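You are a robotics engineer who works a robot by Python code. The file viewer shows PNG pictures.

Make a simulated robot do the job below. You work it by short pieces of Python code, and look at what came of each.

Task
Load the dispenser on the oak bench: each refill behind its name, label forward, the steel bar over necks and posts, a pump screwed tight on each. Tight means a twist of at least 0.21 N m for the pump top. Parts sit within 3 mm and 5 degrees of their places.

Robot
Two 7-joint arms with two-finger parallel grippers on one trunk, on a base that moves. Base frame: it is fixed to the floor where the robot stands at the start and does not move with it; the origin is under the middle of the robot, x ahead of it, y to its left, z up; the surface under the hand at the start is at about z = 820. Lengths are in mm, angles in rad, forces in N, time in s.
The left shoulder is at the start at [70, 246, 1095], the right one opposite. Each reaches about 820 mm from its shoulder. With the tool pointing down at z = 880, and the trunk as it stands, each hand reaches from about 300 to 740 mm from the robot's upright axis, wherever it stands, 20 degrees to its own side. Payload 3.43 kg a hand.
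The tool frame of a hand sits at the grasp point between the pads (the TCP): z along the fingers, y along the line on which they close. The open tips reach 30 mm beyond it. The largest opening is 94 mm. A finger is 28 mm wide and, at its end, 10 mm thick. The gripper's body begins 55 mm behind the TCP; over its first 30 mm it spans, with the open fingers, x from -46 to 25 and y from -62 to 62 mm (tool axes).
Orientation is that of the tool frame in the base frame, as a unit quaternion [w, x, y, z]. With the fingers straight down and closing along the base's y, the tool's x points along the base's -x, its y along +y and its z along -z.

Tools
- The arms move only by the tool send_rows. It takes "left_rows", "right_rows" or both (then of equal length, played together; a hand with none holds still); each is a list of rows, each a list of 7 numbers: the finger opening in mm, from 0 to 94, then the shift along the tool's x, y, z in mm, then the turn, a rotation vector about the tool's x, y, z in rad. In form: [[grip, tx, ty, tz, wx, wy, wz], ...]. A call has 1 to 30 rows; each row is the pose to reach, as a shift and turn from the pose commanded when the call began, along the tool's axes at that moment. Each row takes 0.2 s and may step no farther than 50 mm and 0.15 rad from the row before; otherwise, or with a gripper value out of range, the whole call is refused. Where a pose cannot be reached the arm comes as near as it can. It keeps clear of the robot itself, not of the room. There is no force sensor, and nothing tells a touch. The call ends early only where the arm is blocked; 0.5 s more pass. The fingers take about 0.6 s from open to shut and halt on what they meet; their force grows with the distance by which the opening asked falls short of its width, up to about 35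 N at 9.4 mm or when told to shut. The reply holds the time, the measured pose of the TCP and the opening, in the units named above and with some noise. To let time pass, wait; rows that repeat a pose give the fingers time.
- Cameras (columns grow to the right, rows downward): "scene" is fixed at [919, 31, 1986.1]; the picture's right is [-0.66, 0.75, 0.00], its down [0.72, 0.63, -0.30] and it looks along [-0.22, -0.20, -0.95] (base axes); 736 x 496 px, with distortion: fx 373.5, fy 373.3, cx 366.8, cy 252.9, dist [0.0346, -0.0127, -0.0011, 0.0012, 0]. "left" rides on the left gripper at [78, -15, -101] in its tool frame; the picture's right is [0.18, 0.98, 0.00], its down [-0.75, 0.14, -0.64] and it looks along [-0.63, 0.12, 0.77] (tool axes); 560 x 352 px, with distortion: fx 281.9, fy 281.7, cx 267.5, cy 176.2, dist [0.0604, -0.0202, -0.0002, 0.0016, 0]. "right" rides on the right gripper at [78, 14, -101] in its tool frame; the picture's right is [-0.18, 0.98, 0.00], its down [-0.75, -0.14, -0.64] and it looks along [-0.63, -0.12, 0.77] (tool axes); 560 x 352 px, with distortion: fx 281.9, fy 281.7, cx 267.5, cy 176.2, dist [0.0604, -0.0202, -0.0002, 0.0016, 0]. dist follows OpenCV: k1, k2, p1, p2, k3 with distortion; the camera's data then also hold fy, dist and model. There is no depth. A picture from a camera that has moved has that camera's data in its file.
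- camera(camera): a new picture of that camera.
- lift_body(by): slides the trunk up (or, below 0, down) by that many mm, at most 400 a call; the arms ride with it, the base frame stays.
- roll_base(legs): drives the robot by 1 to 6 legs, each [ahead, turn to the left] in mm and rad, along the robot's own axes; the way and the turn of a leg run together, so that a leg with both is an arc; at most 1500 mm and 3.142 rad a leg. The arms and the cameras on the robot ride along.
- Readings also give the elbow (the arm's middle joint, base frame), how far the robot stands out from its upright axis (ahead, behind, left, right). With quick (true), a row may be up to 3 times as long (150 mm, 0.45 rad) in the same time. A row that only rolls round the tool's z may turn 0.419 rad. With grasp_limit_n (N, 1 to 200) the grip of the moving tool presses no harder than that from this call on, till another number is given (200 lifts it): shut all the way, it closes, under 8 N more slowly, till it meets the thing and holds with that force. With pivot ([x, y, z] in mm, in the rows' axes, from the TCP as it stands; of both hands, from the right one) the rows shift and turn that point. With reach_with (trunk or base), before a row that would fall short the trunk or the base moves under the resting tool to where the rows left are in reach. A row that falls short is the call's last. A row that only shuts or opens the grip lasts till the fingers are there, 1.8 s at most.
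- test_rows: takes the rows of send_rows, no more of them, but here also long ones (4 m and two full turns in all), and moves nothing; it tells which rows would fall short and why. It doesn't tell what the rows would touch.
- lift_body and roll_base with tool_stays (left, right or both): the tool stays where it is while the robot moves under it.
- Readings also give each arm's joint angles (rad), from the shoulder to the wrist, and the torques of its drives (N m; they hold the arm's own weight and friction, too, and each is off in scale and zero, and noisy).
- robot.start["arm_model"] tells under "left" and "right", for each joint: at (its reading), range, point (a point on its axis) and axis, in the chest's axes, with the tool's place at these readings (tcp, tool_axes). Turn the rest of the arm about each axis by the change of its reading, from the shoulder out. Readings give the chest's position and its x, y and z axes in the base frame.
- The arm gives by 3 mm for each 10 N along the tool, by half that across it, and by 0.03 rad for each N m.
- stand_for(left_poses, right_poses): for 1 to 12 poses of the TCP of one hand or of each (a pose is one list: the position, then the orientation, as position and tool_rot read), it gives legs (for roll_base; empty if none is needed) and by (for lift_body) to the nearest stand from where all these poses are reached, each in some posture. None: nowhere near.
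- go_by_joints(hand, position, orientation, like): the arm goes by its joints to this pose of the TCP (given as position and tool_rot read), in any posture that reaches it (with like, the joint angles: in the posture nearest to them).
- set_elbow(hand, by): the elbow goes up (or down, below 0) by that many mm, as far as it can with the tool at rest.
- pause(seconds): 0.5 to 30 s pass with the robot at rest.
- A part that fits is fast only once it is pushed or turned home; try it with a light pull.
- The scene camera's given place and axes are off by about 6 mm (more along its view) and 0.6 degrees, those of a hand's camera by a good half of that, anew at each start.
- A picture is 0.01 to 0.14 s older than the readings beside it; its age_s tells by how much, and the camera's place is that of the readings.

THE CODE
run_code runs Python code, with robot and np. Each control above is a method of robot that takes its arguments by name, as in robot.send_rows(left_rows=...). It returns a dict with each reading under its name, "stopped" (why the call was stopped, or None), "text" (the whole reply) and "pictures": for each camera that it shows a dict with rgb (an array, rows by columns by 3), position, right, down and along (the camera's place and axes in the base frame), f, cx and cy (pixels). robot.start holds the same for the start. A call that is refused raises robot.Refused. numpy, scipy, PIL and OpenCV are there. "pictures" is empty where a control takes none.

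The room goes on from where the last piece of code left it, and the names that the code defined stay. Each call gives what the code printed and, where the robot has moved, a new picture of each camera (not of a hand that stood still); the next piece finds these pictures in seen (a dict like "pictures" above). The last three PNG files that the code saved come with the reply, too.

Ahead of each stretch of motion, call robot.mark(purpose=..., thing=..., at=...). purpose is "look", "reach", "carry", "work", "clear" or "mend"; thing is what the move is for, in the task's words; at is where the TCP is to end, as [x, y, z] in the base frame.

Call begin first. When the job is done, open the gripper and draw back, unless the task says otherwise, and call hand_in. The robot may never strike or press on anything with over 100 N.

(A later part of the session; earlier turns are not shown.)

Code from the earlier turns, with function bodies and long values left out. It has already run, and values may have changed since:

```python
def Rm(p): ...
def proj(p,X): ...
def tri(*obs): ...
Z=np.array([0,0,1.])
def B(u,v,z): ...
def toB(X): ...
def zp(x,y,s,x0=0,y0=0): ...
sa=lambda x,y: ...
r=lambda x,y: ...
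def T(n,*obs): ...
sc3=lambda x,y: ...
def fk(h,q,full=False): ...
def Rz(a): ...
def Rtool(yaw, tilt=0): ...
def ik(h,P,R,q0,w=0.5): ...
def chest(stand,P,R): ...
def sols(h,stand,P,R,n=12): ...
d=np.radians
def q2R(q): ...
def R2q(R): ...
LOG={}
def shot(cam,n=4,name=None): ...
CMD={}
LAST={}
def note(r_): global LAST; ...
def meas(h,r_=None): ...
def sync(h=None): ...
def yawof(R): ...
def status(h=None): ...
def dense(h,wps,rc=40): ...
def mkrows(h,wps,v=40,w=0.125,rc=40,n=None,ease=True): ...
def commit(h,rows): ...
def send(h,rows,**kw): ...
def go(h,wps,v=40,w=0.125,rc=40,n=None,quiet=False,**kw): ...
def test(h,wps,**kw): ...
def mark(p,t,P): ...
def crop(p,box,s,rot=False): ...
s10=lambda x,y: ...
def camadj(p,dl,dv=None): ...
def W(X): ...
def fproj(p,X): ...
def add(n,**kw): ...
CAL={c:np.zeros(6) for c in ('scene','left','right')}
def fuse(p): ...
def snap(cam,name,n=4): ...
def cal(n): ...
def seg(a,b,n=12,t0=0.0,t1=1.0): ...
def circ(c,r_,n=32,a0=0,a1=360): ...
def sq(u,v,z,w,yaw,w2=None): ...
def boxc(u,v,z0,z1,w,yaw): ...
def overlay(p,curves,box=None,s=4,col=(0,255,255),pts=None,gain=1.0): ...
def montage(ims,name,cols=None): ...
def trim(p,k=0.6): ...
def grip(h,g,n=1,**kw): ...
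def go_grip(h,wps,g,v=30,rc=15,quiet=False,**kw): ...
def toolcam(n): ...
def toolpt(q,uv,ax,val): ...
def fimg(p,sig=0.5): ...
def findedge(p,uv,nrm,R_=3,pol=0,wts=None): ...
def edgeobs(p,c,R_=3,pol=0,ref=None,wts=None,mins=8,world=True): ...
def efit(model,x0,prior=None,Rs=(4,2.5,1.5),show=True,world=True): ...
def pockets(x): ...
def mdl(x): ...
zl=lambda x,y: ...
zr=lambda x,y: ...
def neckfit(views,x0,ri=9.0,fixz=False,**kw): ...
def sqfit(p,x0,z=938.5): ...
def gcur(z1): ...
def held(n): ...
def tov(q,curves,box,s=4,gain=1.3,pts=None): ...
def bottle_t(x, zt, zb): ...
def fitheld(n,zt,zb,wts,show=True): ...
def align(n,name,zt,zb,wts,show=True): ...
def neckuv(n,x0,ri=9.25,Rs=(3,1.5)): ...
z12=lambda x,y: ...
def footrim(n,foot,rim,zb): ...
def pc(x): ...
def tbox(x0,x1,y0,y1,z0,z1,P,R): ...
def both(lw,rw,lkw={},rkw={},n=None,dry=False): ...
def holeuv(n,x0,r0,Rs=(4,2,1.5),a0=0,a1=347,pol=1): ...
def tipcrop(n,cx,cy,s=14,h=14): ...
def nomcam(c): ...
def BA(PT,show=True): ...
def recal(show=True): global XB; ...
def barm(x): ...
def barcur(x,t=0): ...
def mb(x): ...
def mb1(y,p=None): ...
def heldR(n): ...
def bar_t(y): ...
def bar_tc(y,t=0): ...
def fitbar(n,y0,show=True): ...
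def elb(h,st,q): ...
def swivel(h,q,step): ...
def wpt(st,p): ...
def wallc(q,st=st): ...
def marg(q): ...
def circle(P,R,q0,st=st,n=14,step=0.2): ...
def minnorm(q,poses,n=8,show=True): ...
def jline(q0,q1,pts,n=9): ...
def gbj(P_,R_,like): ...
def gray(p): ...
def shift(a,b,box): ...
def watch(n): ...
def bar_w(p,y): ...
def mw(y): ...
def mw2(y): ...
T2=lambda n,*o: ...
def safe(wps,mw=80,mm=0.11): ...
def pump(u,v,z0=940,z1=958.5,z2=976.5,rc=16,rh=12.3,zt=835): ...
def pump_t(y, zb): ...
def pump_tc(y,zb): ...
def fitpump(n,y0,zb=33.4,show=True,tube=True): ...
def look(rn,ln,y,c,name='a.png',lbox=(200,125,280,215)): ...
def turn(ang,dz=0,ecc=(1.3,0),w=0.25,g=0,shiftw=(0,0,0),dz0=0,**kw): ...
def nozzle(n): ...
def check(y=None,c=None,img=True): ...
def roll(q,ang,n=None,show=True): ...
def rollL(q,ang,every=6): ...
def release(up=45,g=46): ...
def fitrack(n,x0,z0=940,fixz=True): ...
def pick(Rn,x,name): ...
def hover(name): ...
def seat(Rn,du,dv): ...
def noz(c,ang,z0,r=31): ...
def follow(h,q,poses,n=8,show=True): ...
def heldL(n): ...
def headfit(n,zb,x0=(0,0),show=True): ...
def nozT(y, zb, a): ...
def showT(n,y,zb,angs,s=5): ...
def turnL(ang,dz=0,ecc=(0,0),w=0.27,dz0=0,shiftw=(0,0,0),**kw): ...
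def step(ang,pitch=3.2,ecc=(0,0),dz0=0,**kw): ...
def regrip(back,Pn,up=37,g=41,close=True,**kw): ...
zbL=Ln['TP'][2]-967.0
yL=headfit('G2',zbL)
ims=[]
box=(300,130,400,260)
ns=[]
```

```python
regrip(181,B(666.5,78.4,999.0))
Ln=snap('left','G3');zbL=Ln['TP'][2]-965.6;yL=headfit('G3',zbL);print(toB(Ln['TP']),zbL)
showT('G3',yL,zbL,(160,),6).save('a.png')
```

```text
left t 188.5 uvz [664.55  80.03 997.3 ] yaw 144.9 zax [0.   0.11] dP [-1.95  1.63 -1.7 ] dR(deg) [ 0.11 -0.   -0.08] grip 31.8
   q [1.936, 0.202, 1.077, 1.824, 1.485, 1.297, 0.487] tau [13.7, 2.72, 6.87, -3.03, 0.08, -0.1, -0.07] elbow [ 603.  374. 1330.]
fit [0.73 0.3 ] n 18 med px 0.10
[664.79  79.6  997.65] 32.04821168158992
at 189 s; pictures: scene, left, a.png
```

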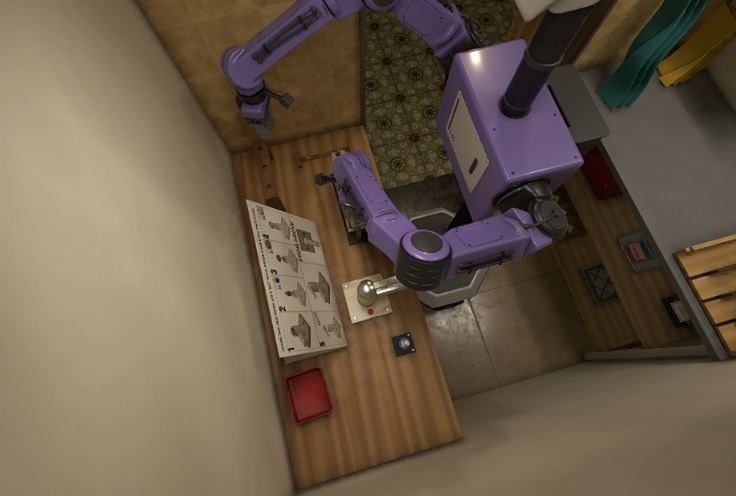

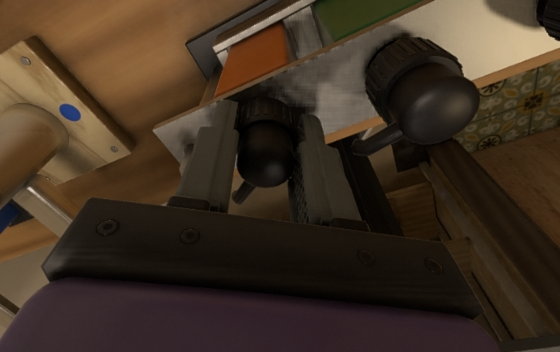

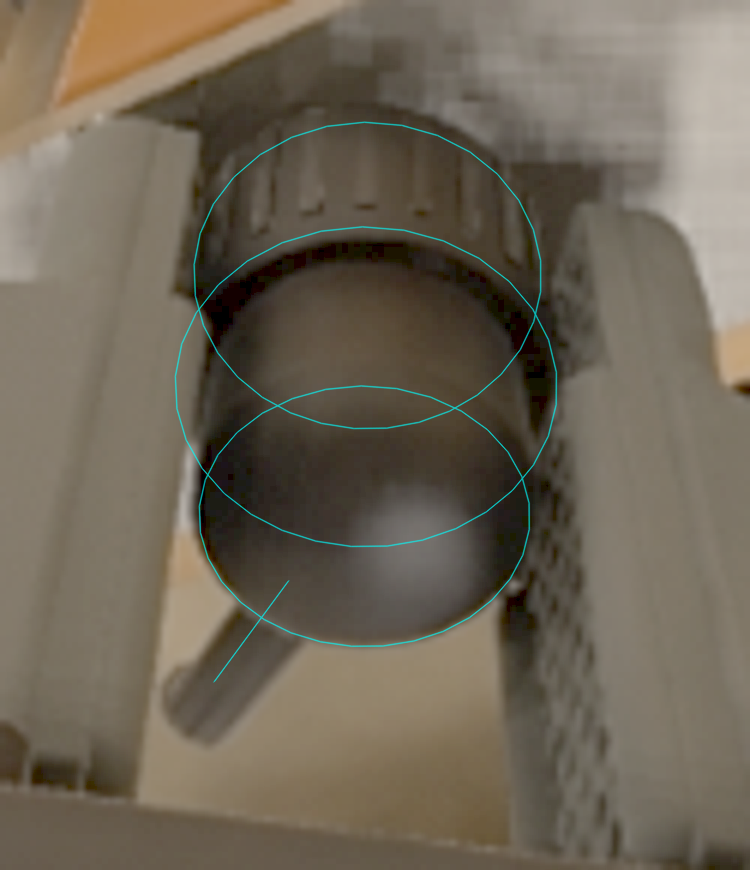

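```python
mark('work','pump',CMD['left'][0]-1.8*Z)
ns=[]
for i in range(4):
    t7,n=step(45,pitch=3.0,ecc=(0.3,0),dz0=0.8 if i==0 else 0);ns.append(n)
    if t7<-0.2 or LAST['stopped']: break
montage([showT(n,yL,zbL,(162,),3.5) for n in ns],'a.png');status('left')
```

```text
T18 SHAMPOO tot 827 t 189.7 tau7 -0.08 lag -0.08 TCP [665.3  80.1 997.3] dP [-1.4  1.6 -0.5] G 31.8 q7 -0.295 
T19 SHAMPOO tot 872 t 190.8 tau7 -0.15 lag -0.34 TCP [666.   80.3 996.1] dP [-0.9  1.8 -1.3] G 31.8 q7 -1.086 
T20 SHAMPOO tot 917 t 192.0 tau7 -0.08 lag -0.00 TCP [665.3  80.1 997.7] dP [-1.8  1.8  0.7] G 31.8 q7 -1.861 
T21 SHAMPOO tot 962 t 193.1 tau7 -0.11 lag -0.16 TCP [666.1  78.6 996.8] dP [-0.9  0.5  0.1] G 31.8 q7 -2.648 
left t 193.1 uvz [666.31  78.07 996.3 ] yaw -35.1 zax [0.35 0.11] dP [-0.68  0.01 -0.4 ] dR(deg) [ 0.11 -0.35 -0.08] grip 31.8
   q [1.963, 0.182, 1.045, 1.82, 1.524, 1.255, -2.648] tau [12.8, 1.42, 5.68, -2.78, 0.38, 0.11, -0.11] elbow [ 602.  372. 1340.]
at 193 s; pictures: scene, left, a.png
```

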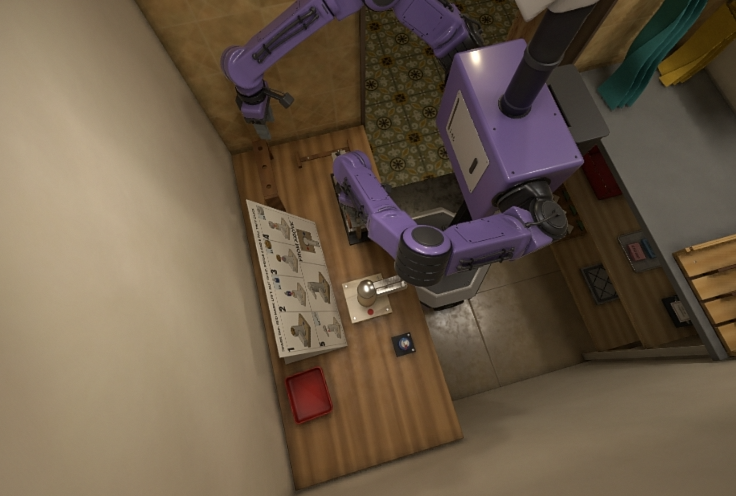

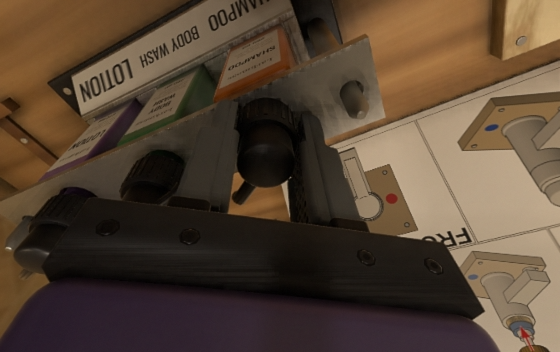

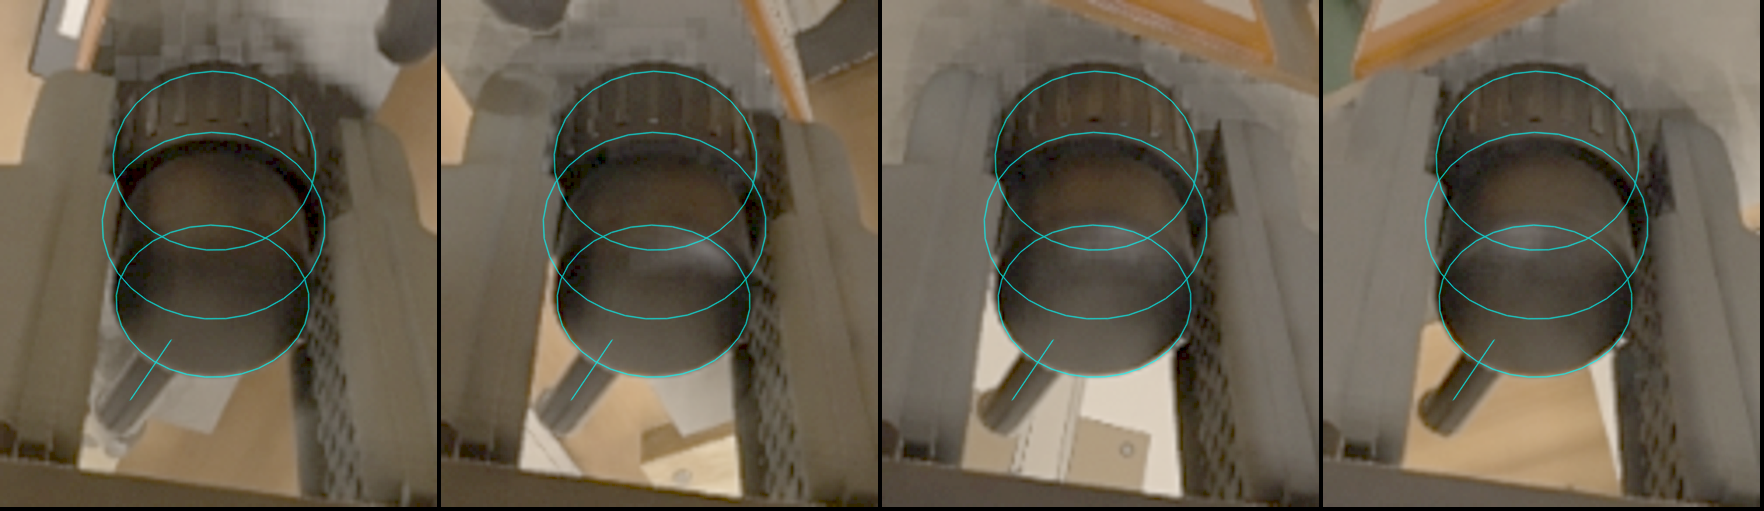

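```python
regrip(182,B(666.7,78.2,998.0))
Ln=snap('left','G4');zbL=Ln['TP'][2]-964.2;yL=headfit('G4',zbL);print(toB(Ln['TP']),zbL)
showT('G4',yL,zbL,(-20,),6).save('a.png')
```

```text
left t 197.9 uvz [666.03  80.51 996.7 ] yaw 146.8 zax [-0.23  0.  ] dP [-0.67  2.31 -1.3 ] dR(deg) [-0.    0.23 -0.17] grip 32.3
   q [1.983, 0.175, 1.026, 1.819, 1.562, 1.23, 0.518] tau [13.77, 2.57, 6.47, -3.8, 0.14, 0.0, -0.08] elbow [ 598.  368. 1346.]
fit [-1.2   0.36] n 18 med px 0.11
[665.96  79.99 997.4 ] 33.200211634173115
at 198 s; pictures: scene, left, a.png
```

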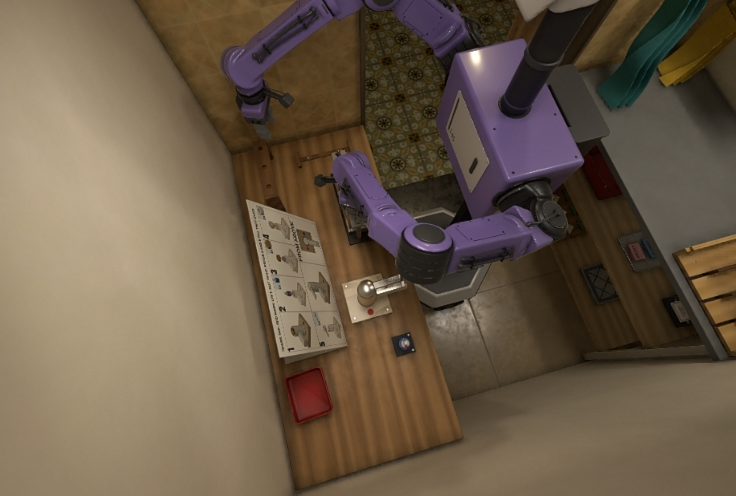

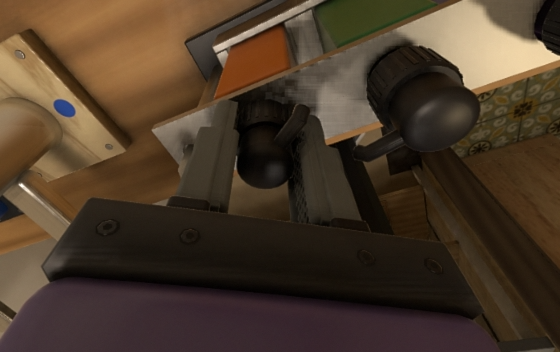

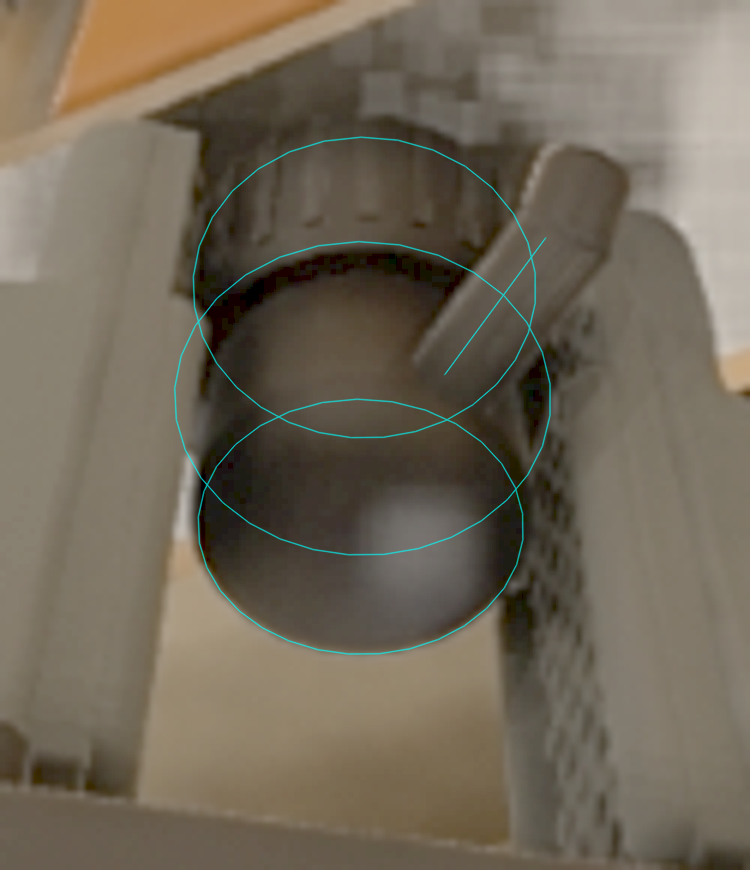

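```python
mark('work','pump',CMD['left'][0]-1.8*Z)
ns=[]
for i in range(5):
    t7,n=step(36,pitch=3.0,ecc=(-0.3,0),dz0=0.4 if i==0 else 0);ns.append(n)
    if t7<-0.19 or LAST['stopped']: break
montage([showT(n,yL,zbL,(-21,),3) for n in ns],'a.png');status('left')
```

```text
T22 SHAMPOO tot 998 t 199.0 tau7 -0.12 lag 0.07 TCP [665.3  79.3 997.2] dP [-1.3  1.2 -0.1] G 32.3 q7 -0.106 
T23 SHAMPOO tot 1034 t 200.1 tau7 -0.12 lag -0.23 TCP [665.   79.9 996.7] dP [-1.4  1.8 -0.3] G 32.3 q7 -0.731 
T24 SHAMPOO tot 1070 t 201.1 tau7 -0.11 lag -0.15 TCP [664.9  79.3 996.5] dP [-1.3  1.1 -0.2] G 32.3 q7 -1.353 
T25 SHAMPOO tot 1106 t 202.2 tau7 -0.48 lag 0.51 TCP [665.   79.5 995.8] dP [-1.2  1.2 -0.6] G 31.6 q7 -1.976 
left t 202.2 uvz [666.4  79.2 995.2] yaw 3.5 zax [ 0.04 -0.11] dP [ 0.25  0.86 -1.2 ] dR(deg) [-0.11 -0.04  0.5 ] grip 31.6
   q [1.979, 0.171, 1.026, 1.819, 1.555, 1.229, -1.976] tau [13.08, 1.68, 5.87, -2.69, 0.02, -0.13, -0.48] elbow [ 600.  367. 1344.]
at 202 s; pictures: scene, left, a.png
```

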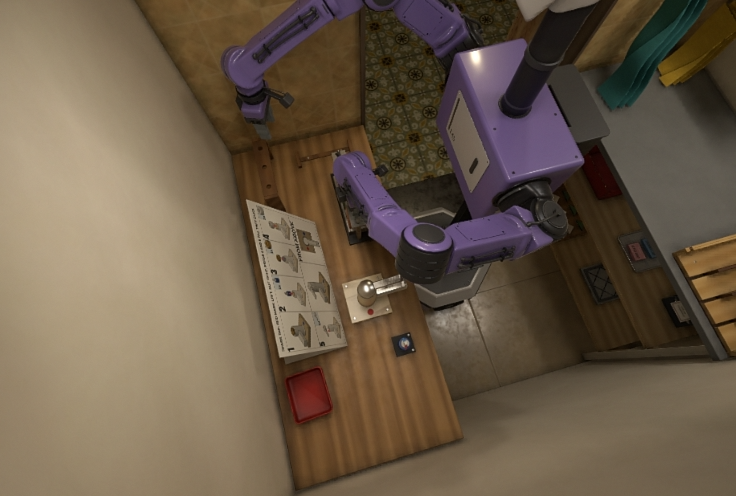

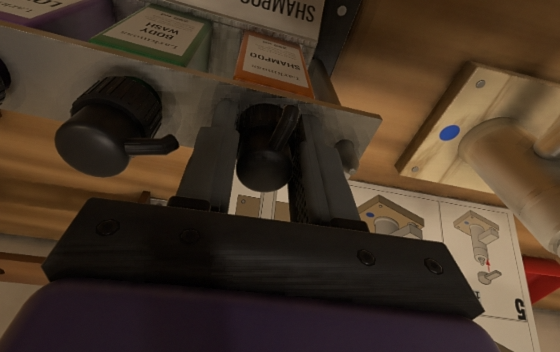

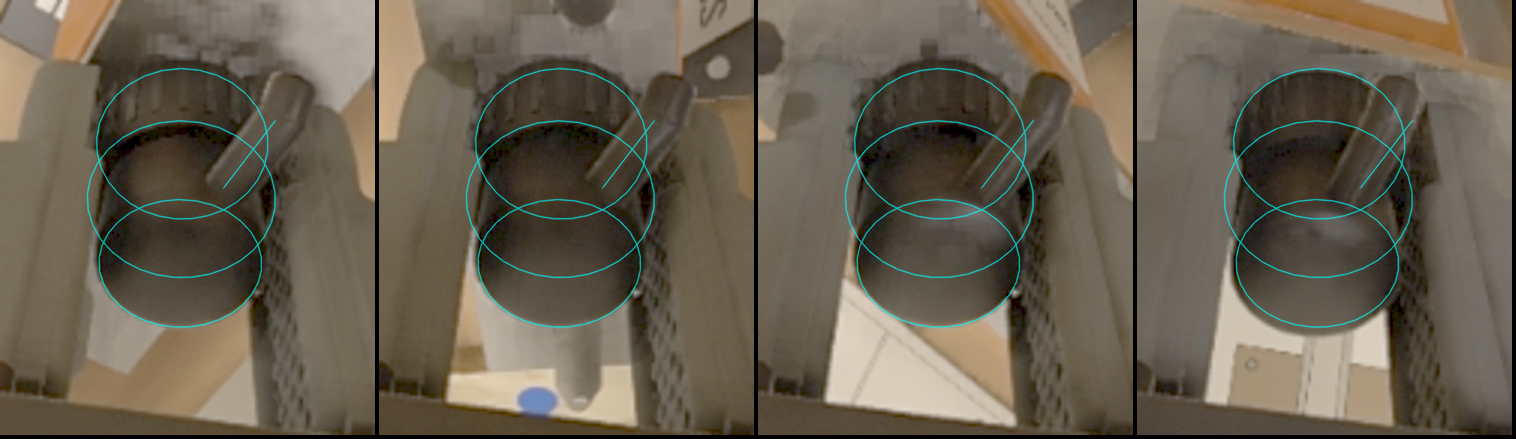

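```python
ql=np.array(LAST['left_joint angles']);P0,R0=CMD['left'];y0=np.degrees(yawof(R0));print(y0)
poses=[(P0+50*Z,R0)]+[(B(666.5,78.3-69.7*s,1046),Rtool(d(y0+(281-y0)*s))) for s in np.linspace(0,1,6)[1:]]+[(B(666.7,8.6,1006),Rtool(d(281)))]
qb=follow('left',ql,poses,n=5);rollL(qb,325)
T=camadj(LOG['T25'],CAL['left'])
x,p=fitrack('T25',[666.0,10.0],z0=972.2)
overlay(T,pump(x[0],x[1],972.2,990.7,1008.7,zt=972)+[noz(x,103,972.2)],(40,60,200,190),6,gain=2).save('a.png')
```

```text
2.999999999999961
end [ 2.09 -0.12  0.96  1.61  1.87  1.14  2.82] [ 585.  284. 1370.] least margin 0.18 err 0.0
  61 [ 2.04 -0.09  1.    1.61  1.78  1.19  1.77] [ 591.  292. 1359.] err 0.0
 122 [ 2.01 -0.07  1.04  1.61  1.72  1.23  0.71] [ 596.  298. 1351.] err 0.0
 183 [ 1.98 -0.05  1.06  1.61  1.68  1.26 -0.35] [ 599.  301. 1346.] err 0.0
 244 [ 1.97 -0.04  1.07  1.61  1.65  1.28 -1.41] [ 600.  304. 1341.] err 0.0
 305 [ 1.95 -0.04  1.09  1.61  1.62  1.29 -2.47] [ 602.  306. 1338.] err 0.0
 325 [ 1.95 -0.03  1.09  1.61  1.62  1.29 -2.82] [ 602.  306. 1338.] err 0.0
fit [668.17   9.3 ] n 18 med px 0.06
at 202 s; pictures: a.png
```

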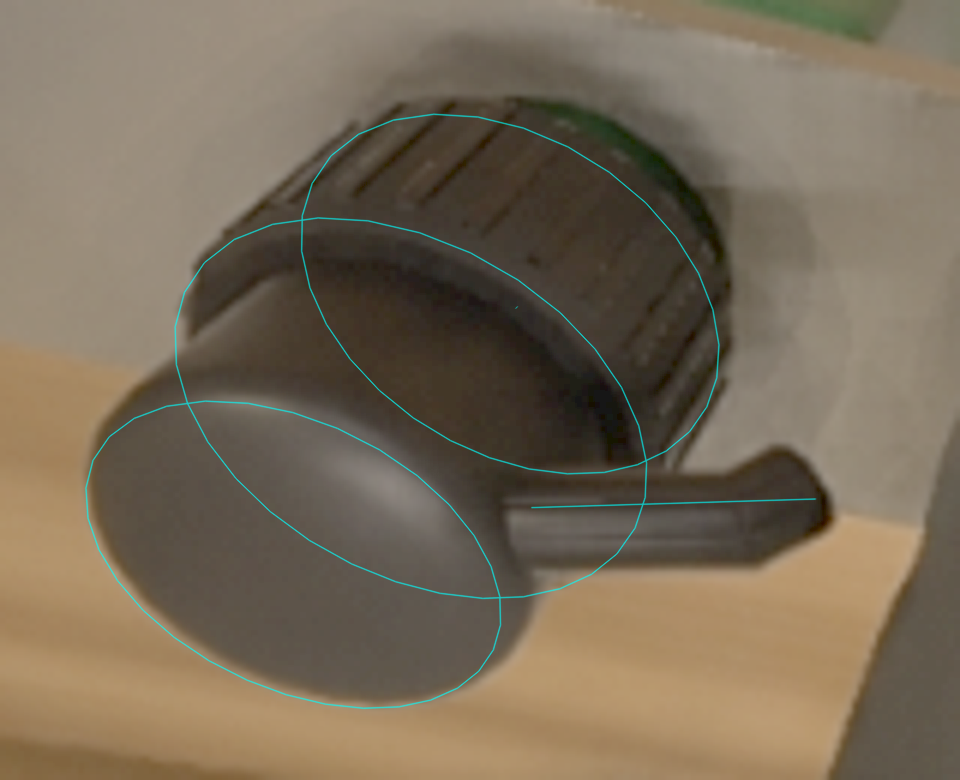

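```python
def hop(back,Pn,ztop,g=42,**kw):
    """let go, rise to ztop, roll back while going over to Pn, come down and close"""
    P0,R0=CMD['left'];L=Pn-P0;L[2]=0;dist=np.linalg.norm(L);e=L/dist
    ain,aout=15,22;mid=back-ain-aout;n=max(int(np.ceil(mid/22.+0.6)),1);sp=np.ones(n);sp[0]=sp[-1]=0.7
    per=min(4.2,(dist-10)/n);s0=min(7,(dist-per*n)*0.4);s1=s0+per*n;h0=ztop-P0[2];h1=ztop-Pn[2]
    seq=[(0,P0[2],0),(0,P0[2]+0.3*h0,1.5),(0.15*s0,P0[2]+0.75*h0,6.7),(s0,ztop,ain)]
    seq+=[(s0+per*(i+1),ztop,ain+mid*s) for i,s in enumerate(np.cumsum(sp)/sp.sum())]
    seq+=[(s1+0.7*(dist-s1),Pn[2]+0.85*h1,back-13.7),(dist,Pn[2]+0.45*h1,back-5.5),(dist,Pn[2]+0.13*h1,back-1),(dist,Pn[2],back)]
    rows=[[g]+[float(x) for x in R0.T@(e*s+Z*(z-P0[2]))]+[0,0,float(-d(a))] for s,z,a in seq]
    rows.append([0]+rows[-1][1:]);print(len(rows),'rows; last lateral',dist-s1)
    mark('clear','pump',P0+Z*h0)
    mark('reach','pump',Pn)
    r_=send('left',rows,**kw);status('left');return r_
CUR='BODY WASH'
hop(276,B(667.2,8.2,1006.0),1047)
Ln=snap('left','G5');zbL=Ln['TP'][2]-972.0;yL=headfit('G5',zbL);print(toB(Ln['TP']),zbL)
showT('G5',yL,zbL,(4,),6).save('a.png')
```

```text
21 rows; last lateral 12.755566724232395
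Traceback (most recent call last):
  File "code130", line 15, in <module>
    hop(276,B(667.2,8.2,1006.0),1047)
    ~~~^^^^^^^^^^^^^^^^^^^^^^^^^^^^^^
  File "code130", line 13, in hop
    r_=send('left',rows,**kw);status('left');return r_
  File "code9", line 55, in send
    r_=note(robot.send_rows(**{h+'_rows':rows},**kw));commit(h,rows)
            ~~~~~~~~~~~~~~~^^^^^^^^^^^^^^^^^^^^^^^^^
Refused: row 5 steps farther than a row can; nothing moved
at 202 s; pictures: scene
```

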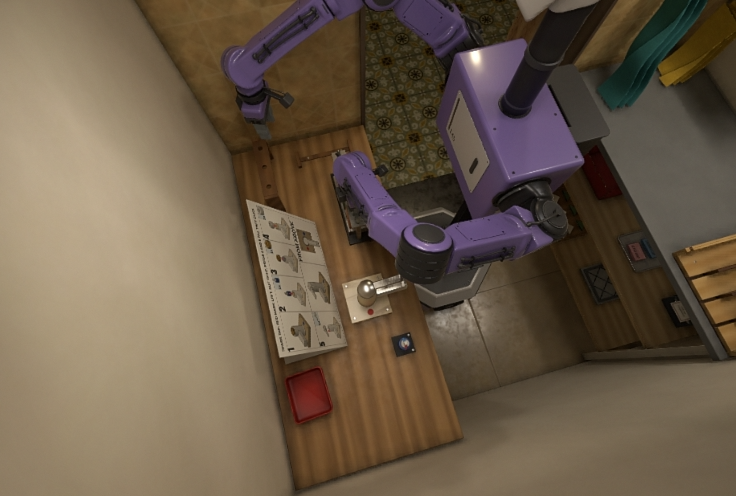

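```python
def hop(back,Pn,ztop,g=42,**kw):
    """let go, rise to ztop, go over to Pn, roll back, come down and close"""
    P0,R0=CMD['left'];L=Pn-P0;L[2]=0;h0=ztop-P0[2];h1=ztop-Pn[2]
    seq=[(0,P0[2],0),(0,P0[2]+0.3*h0,1.5),(0.01,P0[2]+0.72*h0,6.7),(0.14,P0[2]+0.97*h0,15),(0.48,ztop,23.4),(0.83,ztop,31.8),(1,ztop,40.2)]
    ain,aout=40.2,22;mid=back-ain-aout;n=max(int(np.ceil(mid/22.+0.6)),1);sp=np.ones(n);sp[0]=sp[-1]=0.7
    seq+=[(1,ztop,ain+mid*s) for s in np.cumsum(sp)/sp.sum()]
    seq+=[(1,Pn[2]+0.8*h1,back-13.7),(1,Pn[2]+0.42*h1,back-5.5),(1,Pn[2]+0.12*h1,back-1),(1,Pn[2],back)]
    rows=[[g]+[float(x) for x in R0.T@(L*s+Z*(z-P0[2]))]+[0,0,float(-d(a))] for s,z,a in seq]
    rows.append([0]+rows[-1][1:]);print(len(rows),'rows')
    mark('reach','pump',Pn)
    r_=send('left',rows,**kw);status('left');return r_
CUR='BODY WASH'
hop(276,B(667.2,8.2,1006.0),1047)
Ln=snap('left','G5');zbL=Ln['TP'][2]-972.0;yL=headfit('G5',zbL);print(toB(Ln['TP']),zbL)
showT('G5',yL,zbL,(4,),6).save('a.png')
```

```text
23 rows
left t 207.9 uvz [ 665.97    8.56 1004.8 ] yaw -81.1 zax [ 0.36 -0.03] dP [-1.23  0.36 -1.2 ] dR(deg) [-0.03 -0.36 -0.08] grip 32.1
   q [2.124, -0.143, 0.935, 1.613, 1.923, 1.105, 2.775] tau [13.09, 5.43, 5.07, -4.25, 0.43, 0.2, 0.01] elbow [ 580.  276. 1376.]
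fit [-1.09  0.43] n 18 med px 0.09
[ 666.12    9.43 1005.19] 33.192521705327636
at 208 s; pictures: scene, left, a.png
```

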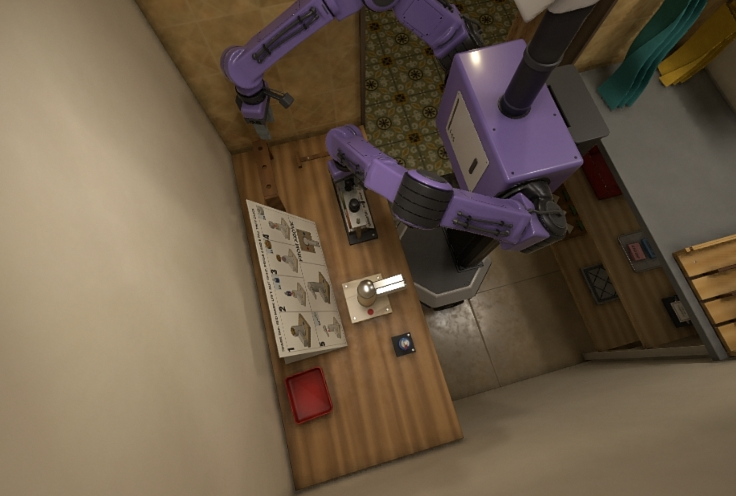

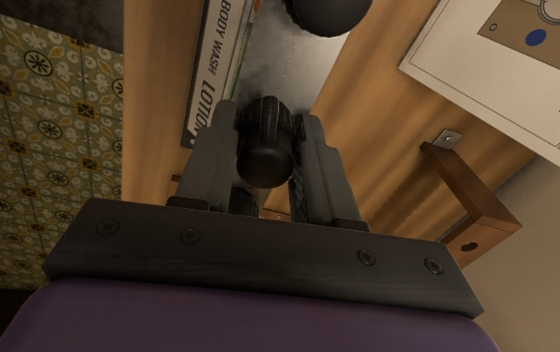

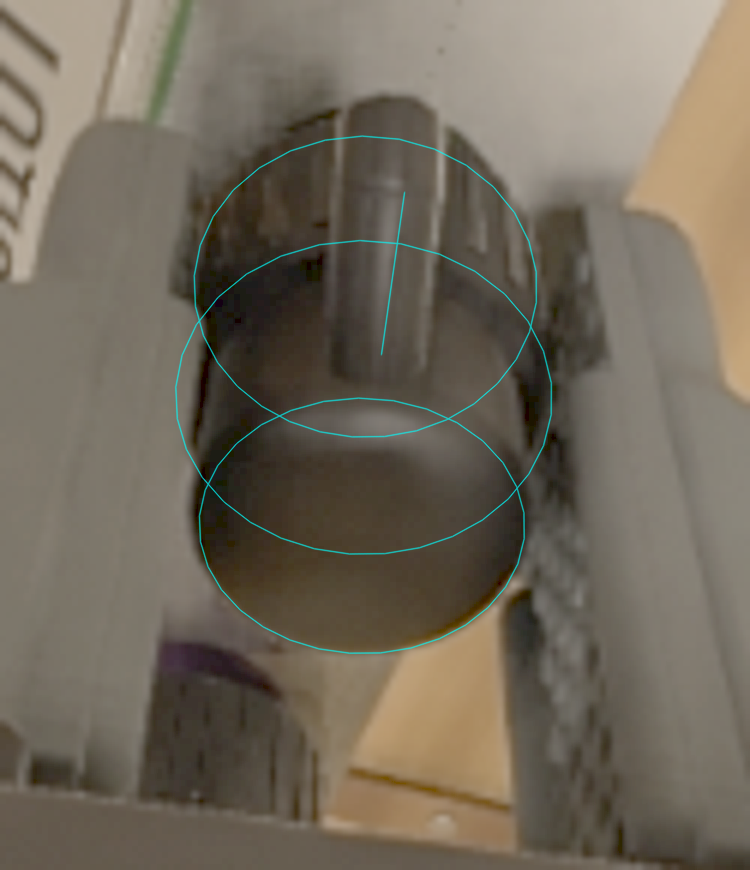

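```python
mark('work','pump',CMD['left'][0]-3.4*Z)
t7,n=step(318,pitch=3.0,ecc=(-0.2,0),dz0=0.8,w=0.33)
showT(n,yL,zbL,(7,),5).save('a.png');status('left')
```

```text
T26 BODY WASH tot 403 t 212.0 tau7 -0.13 lag -0.13 TCP [ 666.9    9.6 1002.1] dP [-0.2  1.5 -0.5] G 32.0 q7 -2.728 
left t 212.0 uvz [ 666.78    9.33 1001.8 ] yaw -39.1 zax [ 0.23 -0.01] dP [-0.29  1.21 -0.75] dR(deg) [-0.01 -0.23 -0.11] grip 32.0
   q [1.941, -0.037, 1.087, 1.611, 1.6, 1.29, -2.728] tau [13.22, 3.18, 6.73, -3.81, 0.3, 0.0, -0.13] elbow [ 602.  307. 1334.]
at 212 s; pictures: scene, left, a.png
```

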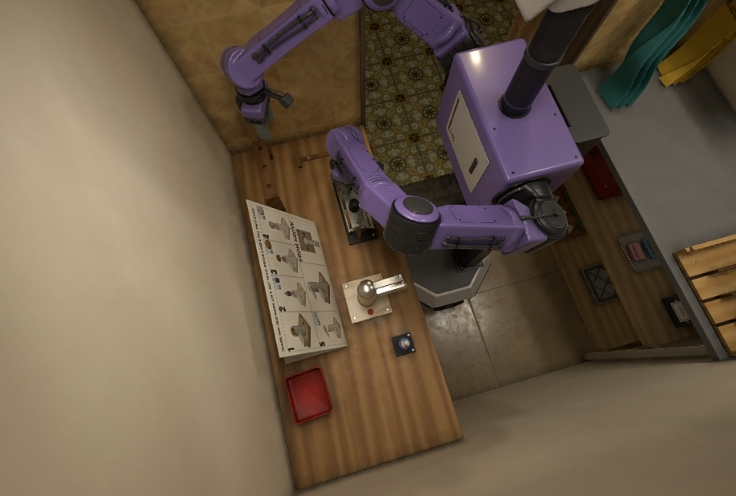

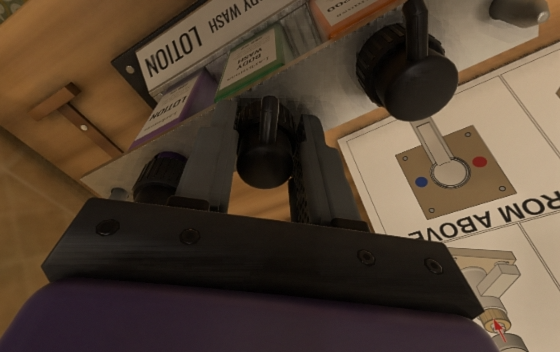

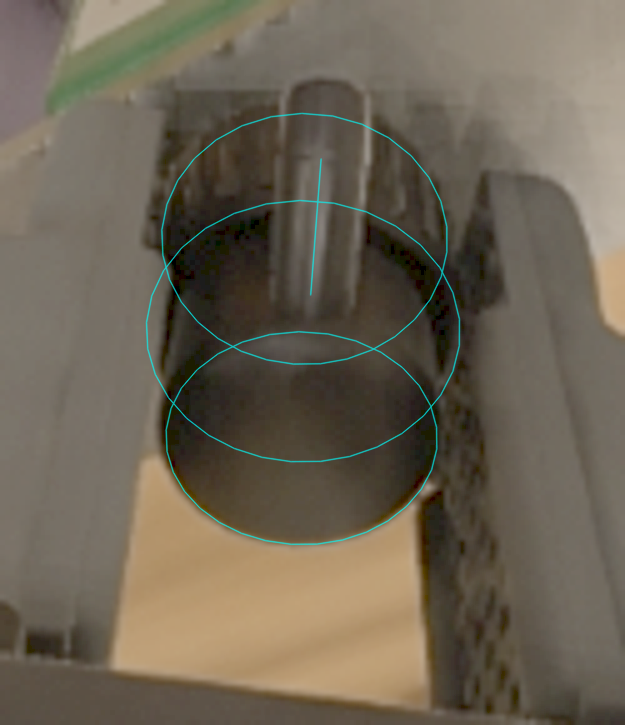

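```python
regrip(209,B(667.2,8.1,1003.2))
Ln=snap('left','G6');zbL=Ln['TP'][2]-969.2;yL=headfit('G6',zbL);print(toB(Ln['TP']),zbL)
assert 31<LAST['left_grip_width']<33.2 and abs(yL[0]+1)<2.5
mark('work','pump',CMD['left'][0]-2.4*Z)
t7,n=step(209,pitch=3.0,ecc=(0.6*(yL[0]+1),0),dz0=0.7,w=0.33)
montage([showT(k,yL,zbL,(158,),4) for k in ('G6',n)],'a.png');status('left')
```

```text
left t 216.9 uvz [ 663.68   10.42 1002.7 ] yaw 170.2 zax [0. 0.] dP [-3.52  2.32 -0.5 ] dR(deg) [-0.   -0.    0.24] grip 32.0
   q [2.059, -0.105, 0.983, 1.609, 1.817, 1.162, 0.897] tau [13.88, 5.27, 5.63, -4.61, 0.09, -0.11, -0.02] elbow [ 587.  287. 1363.]
fit [1.63 0.54] n 17 med px 0.16
[ 664.14    9.   1002.79] 33.593612516465555
Traceback (most recent call last):
  File "code133", line 3, in <module>
    assert 31<LAST['left_grip_width']<33.2 and abs(yL[0]+1)<2.5
           ^^^^^^^^^^^^^^^^^^^^^^^^^^^^^^^^^^^^^^^^^^^^^^^^^^^^
AssertionError
at 217 s; pictures: scene, left
```

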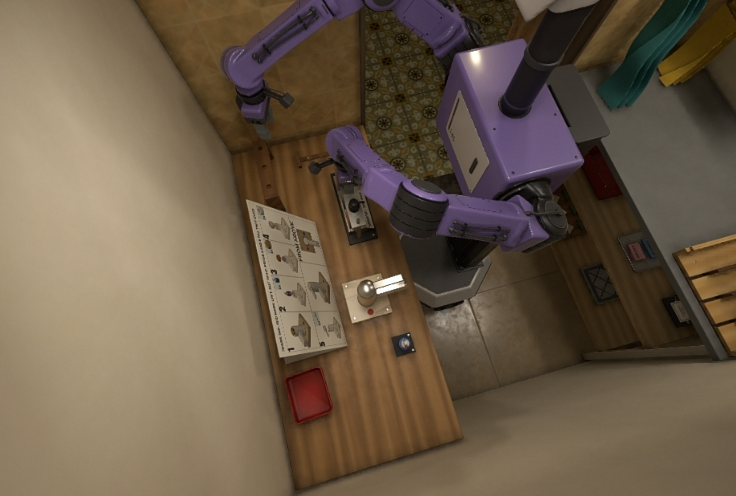

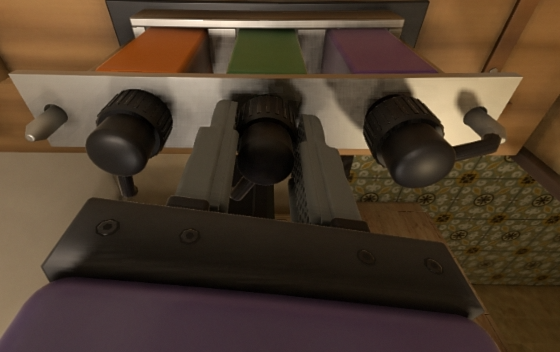

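```python
mark('work','pump',CMD['left'][0]-2.4*Z)
t7,n=step(209,pitch=3.0,ecc=(2.3,0),dz0=0.7,w=0.33,shiftw=(-2.2,0.2,0))
montage([showT(k,yL,zbL,(158,),4) for k in ('G6',n)],'a.png');status('left')
```

```text
T27 BODY WASH tot 612 t 219.8 tau7 -0.12 lag -0.26 TCP [ 667.6    9.8 1001.5] dP [-1.5  3.4  0.7] G 32.0 q7 -2.744 
left t 219.8 uvz [ 667.75    9.13 1000.8 ] yaw -39.3 zax [0.01 0.11] dP [-1.3   2.68  0.04] dR(deg) [ 0.11 -0.01 -0.34] grip 32.0
   q [1.948, -0.051, 1.073, 1.592, 1.632, 1.278, -2.744] tau [12.77, 2.51, 6.21, -4.03, 0.15, -0.06, -0.12] elbow [ 606.  300. 1337.]
at 220 s; pictures: scene, left, a.png
```

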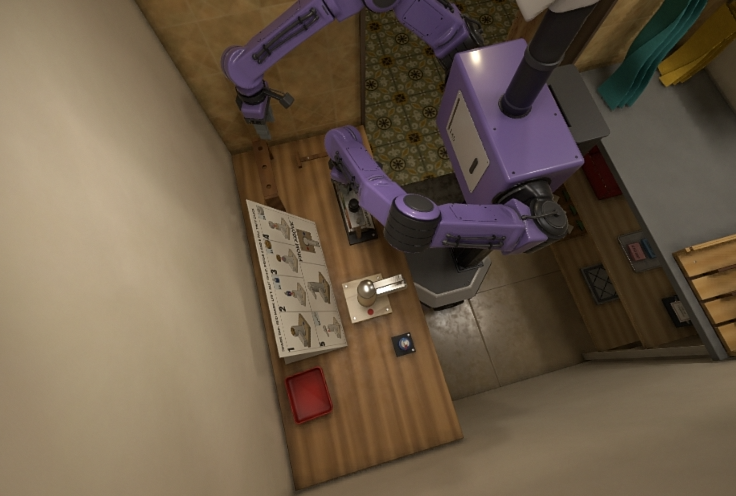

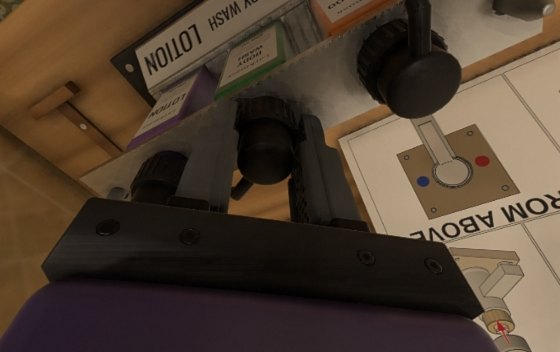

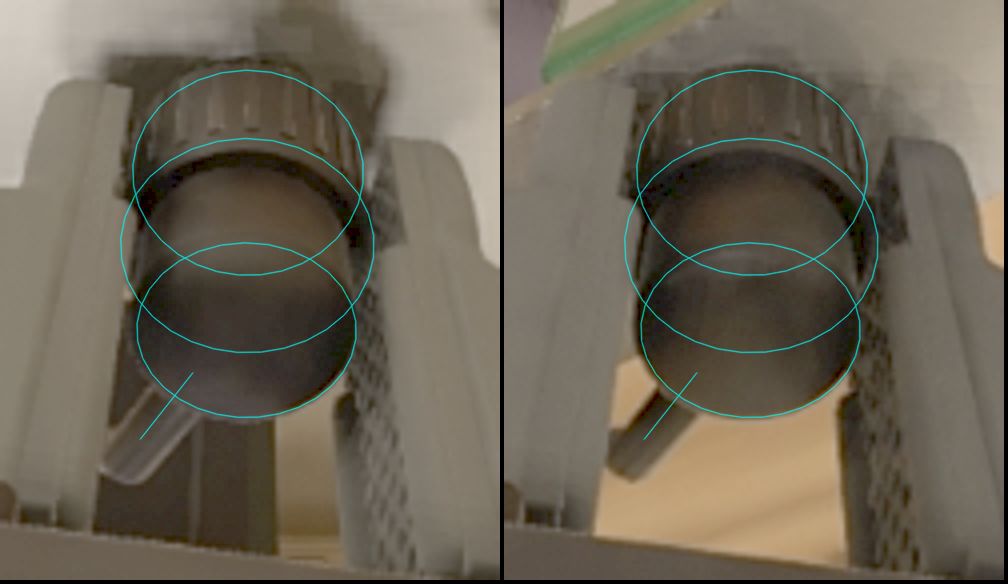

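```python
regrip(318,B(667.2,8.1,1001.3))
Ln=snap('left','G7');zbL=Ln['TP'][2]-967.5;yL=headfit('G7',zbL);print(toB(Ln['TP']),zbL)
assert 31<LAST['left_grip_width']<33.2 and abs(yL[0]+1)<2.2
mark('work','pump',CMD['left'][0]-3.3*Z)
t7,n=step(318,pitch=3.0,ecc=(0.6*(yL[0]+0.8),0),dz0=0.6,w=0.33)
montage([showT(k,yL,zbL,(200,),4) for k in ('G7',n)],'a.png');status('left')
```

```text
left t 225.6 uvz [667.04   7.83 998.6 ] yaw -80.9 zax [0.3  0.12] dP [-0.16 -0.27 -2.7 ] dR(deg) [ 0.12 -0.3   0.08] grip 31.8
   q [2.253, -0.272, 0.801, 1.607, 2.236, 0.955, 2.681] tau [12.39, 5.82, 4.09, -5.48, 0.47, 0.21, -0.04] elbow [ 554.  246. 1400.]
fit [-0.78  0.24] n 18 med px 0.26
[666.66   8.75 999.63] 32.13197143652303
T28 BODY WASH tot 930 t 229.8 tau7 -0.14 lag -0.36 TCP [666.2   9.9 997.8] dP [-1.   1.8 -0.3] G 31.6 q7 -2.724 
left t 229.8 uvz [665.86   8.37 997.3 ] yaw -39.3 zax [0.35 0.1 ] dP [-1.35  0.27 -0.75] dR(deg) [ 0.1  -0.35 -0.27] grip 31.6
   q [1.96, -0.054, 1.058, 1.609, 1.641, 1.25, -2.724] tau [13.28, 3.02, 7.05, -3.39, 0.89, 0.34, -0.14] elbow [ 601.  303. 1339.]
at 230 s; pictures: scene, left, a.png
```

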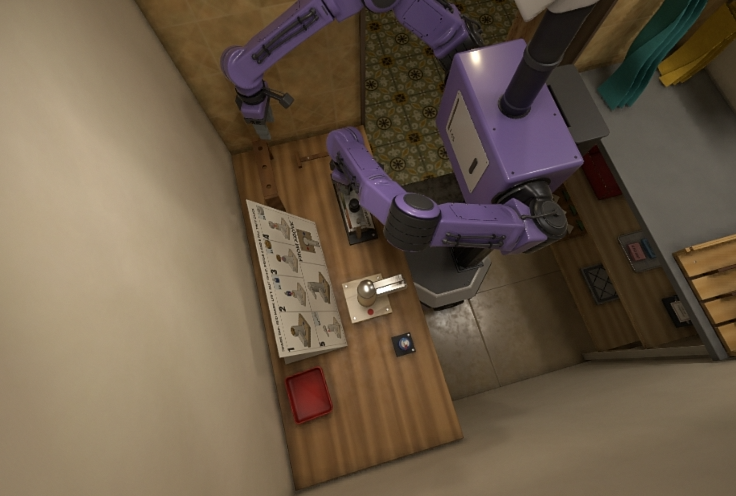

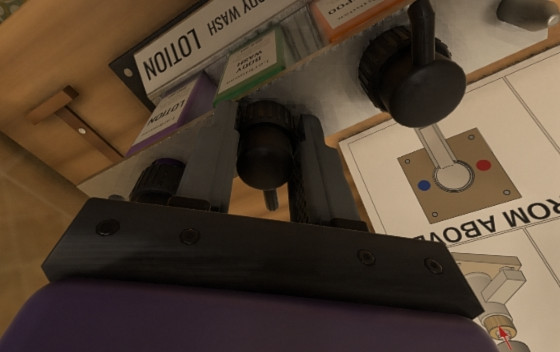

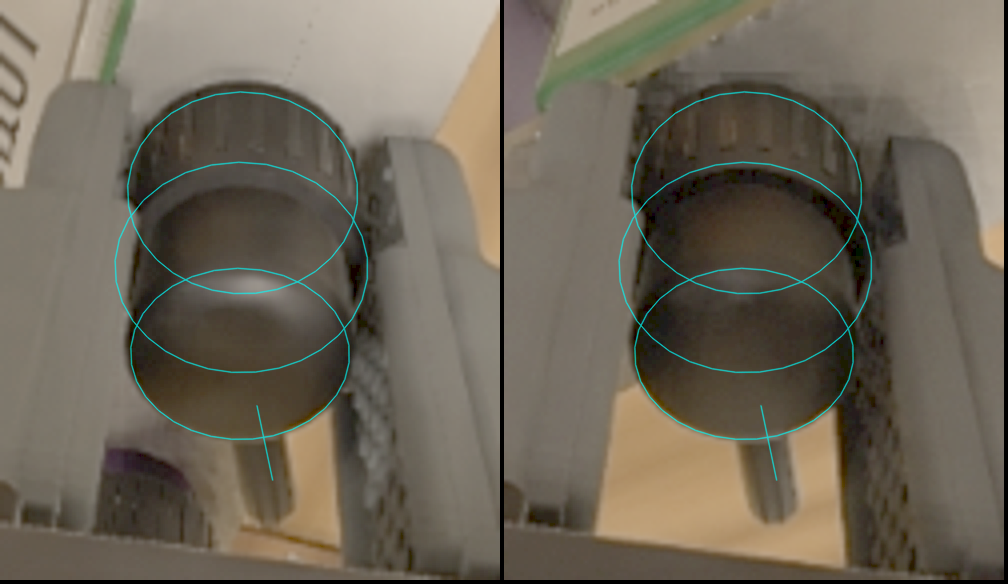

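```python
regrip(218,B(667.8,8.1,999.0))
Ln=snap('left','G8');zbL=Ln['TP'][2]-964.9;yL=headfit('G8',zbL);print(toB(Ln['TP']),zbL)
showT('G8',yL,zbL,(-20,),5).save('a.png')
assert 31<LAST['left_grip_width']<33.2 and abs(yL[0]+1)<2.2
mark('work','pump',CMD['left'][0]-2*Z)
t7,n=step(110,pitch=3.0,ecc=(0.6*(yL[0]+0.8),0),dz0=0.6,w=0.3);ns=['G8',n]
for i in range(3):
    if t7<-0.2 or LAST['stopped']: break
    t7,n=step(33,pitch=3.0,ecc=(0.6*(yL[0]+0.8),0));ns.append(n)
montage([showT(k,yL,zbL,(-20,),3) for k in ns],'a.png');status('left')
```

```text
left t 234.5 uvz [665.71  10.06 998.8 ] yaw 178.8 zax [ 0.14 -0.08] dP [-2.09  1.96 -0.2 ] dR(deg) [-0.08 -0.14 -0.17] grip 32.2
   q [2.145, -0.171, 0.894, 1.613, 1.99, 1.052, 1.019] tau [13.44, 5.89, 4.34, -4.65, 0.14, 0.16, -0.03] elbow [ 573.  272. 1383.]
fit [-1.66  0.5 ] n 16 med px 0.24
[666.15   9.87 999.87] 34.973804122728666
T29 BODY WASH tot 1040 t 236.6 tau7 -0.12 lag -0.50 TCP [666.5   9.8 997.6] dP [-0.6  2.2  0.2] G 31.7 q7 -0.859 
T30 BODY WASH tot 1073 t 237.7 tau7 -0.12 lag -0.17 TCP [666.5   9.8 997.5] dP [-0.4  1.9  0.3] G 31.6 q7 -1.419 
T31 BODY WASH tot 1106 t 238.9 tau7 -0.44 lag 0.17 TCP [665.8   9.8 996.8] dP [-0.9  1.7 -0.1] G 32.1 q7 -1.988 
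left t 238.9 uvz [666.14   9.03 996.6 ] yaw 3.3 zax [ 0.14 -0.07] dP [-0.63  0.95 -0.33] dR(deg) [-0.07 -0.14  0.25] grip 32.1
   q [1.99, -0.073, 1.025, 1.609, 1.7, 1.21, -1.988] tau [13.07, 3.97, 5.18, -3.51, 0.0, 0.04, -0.44] elbow [ 597.  303. 1348.]
at 239 s; pictures: scene, left, a.png
```

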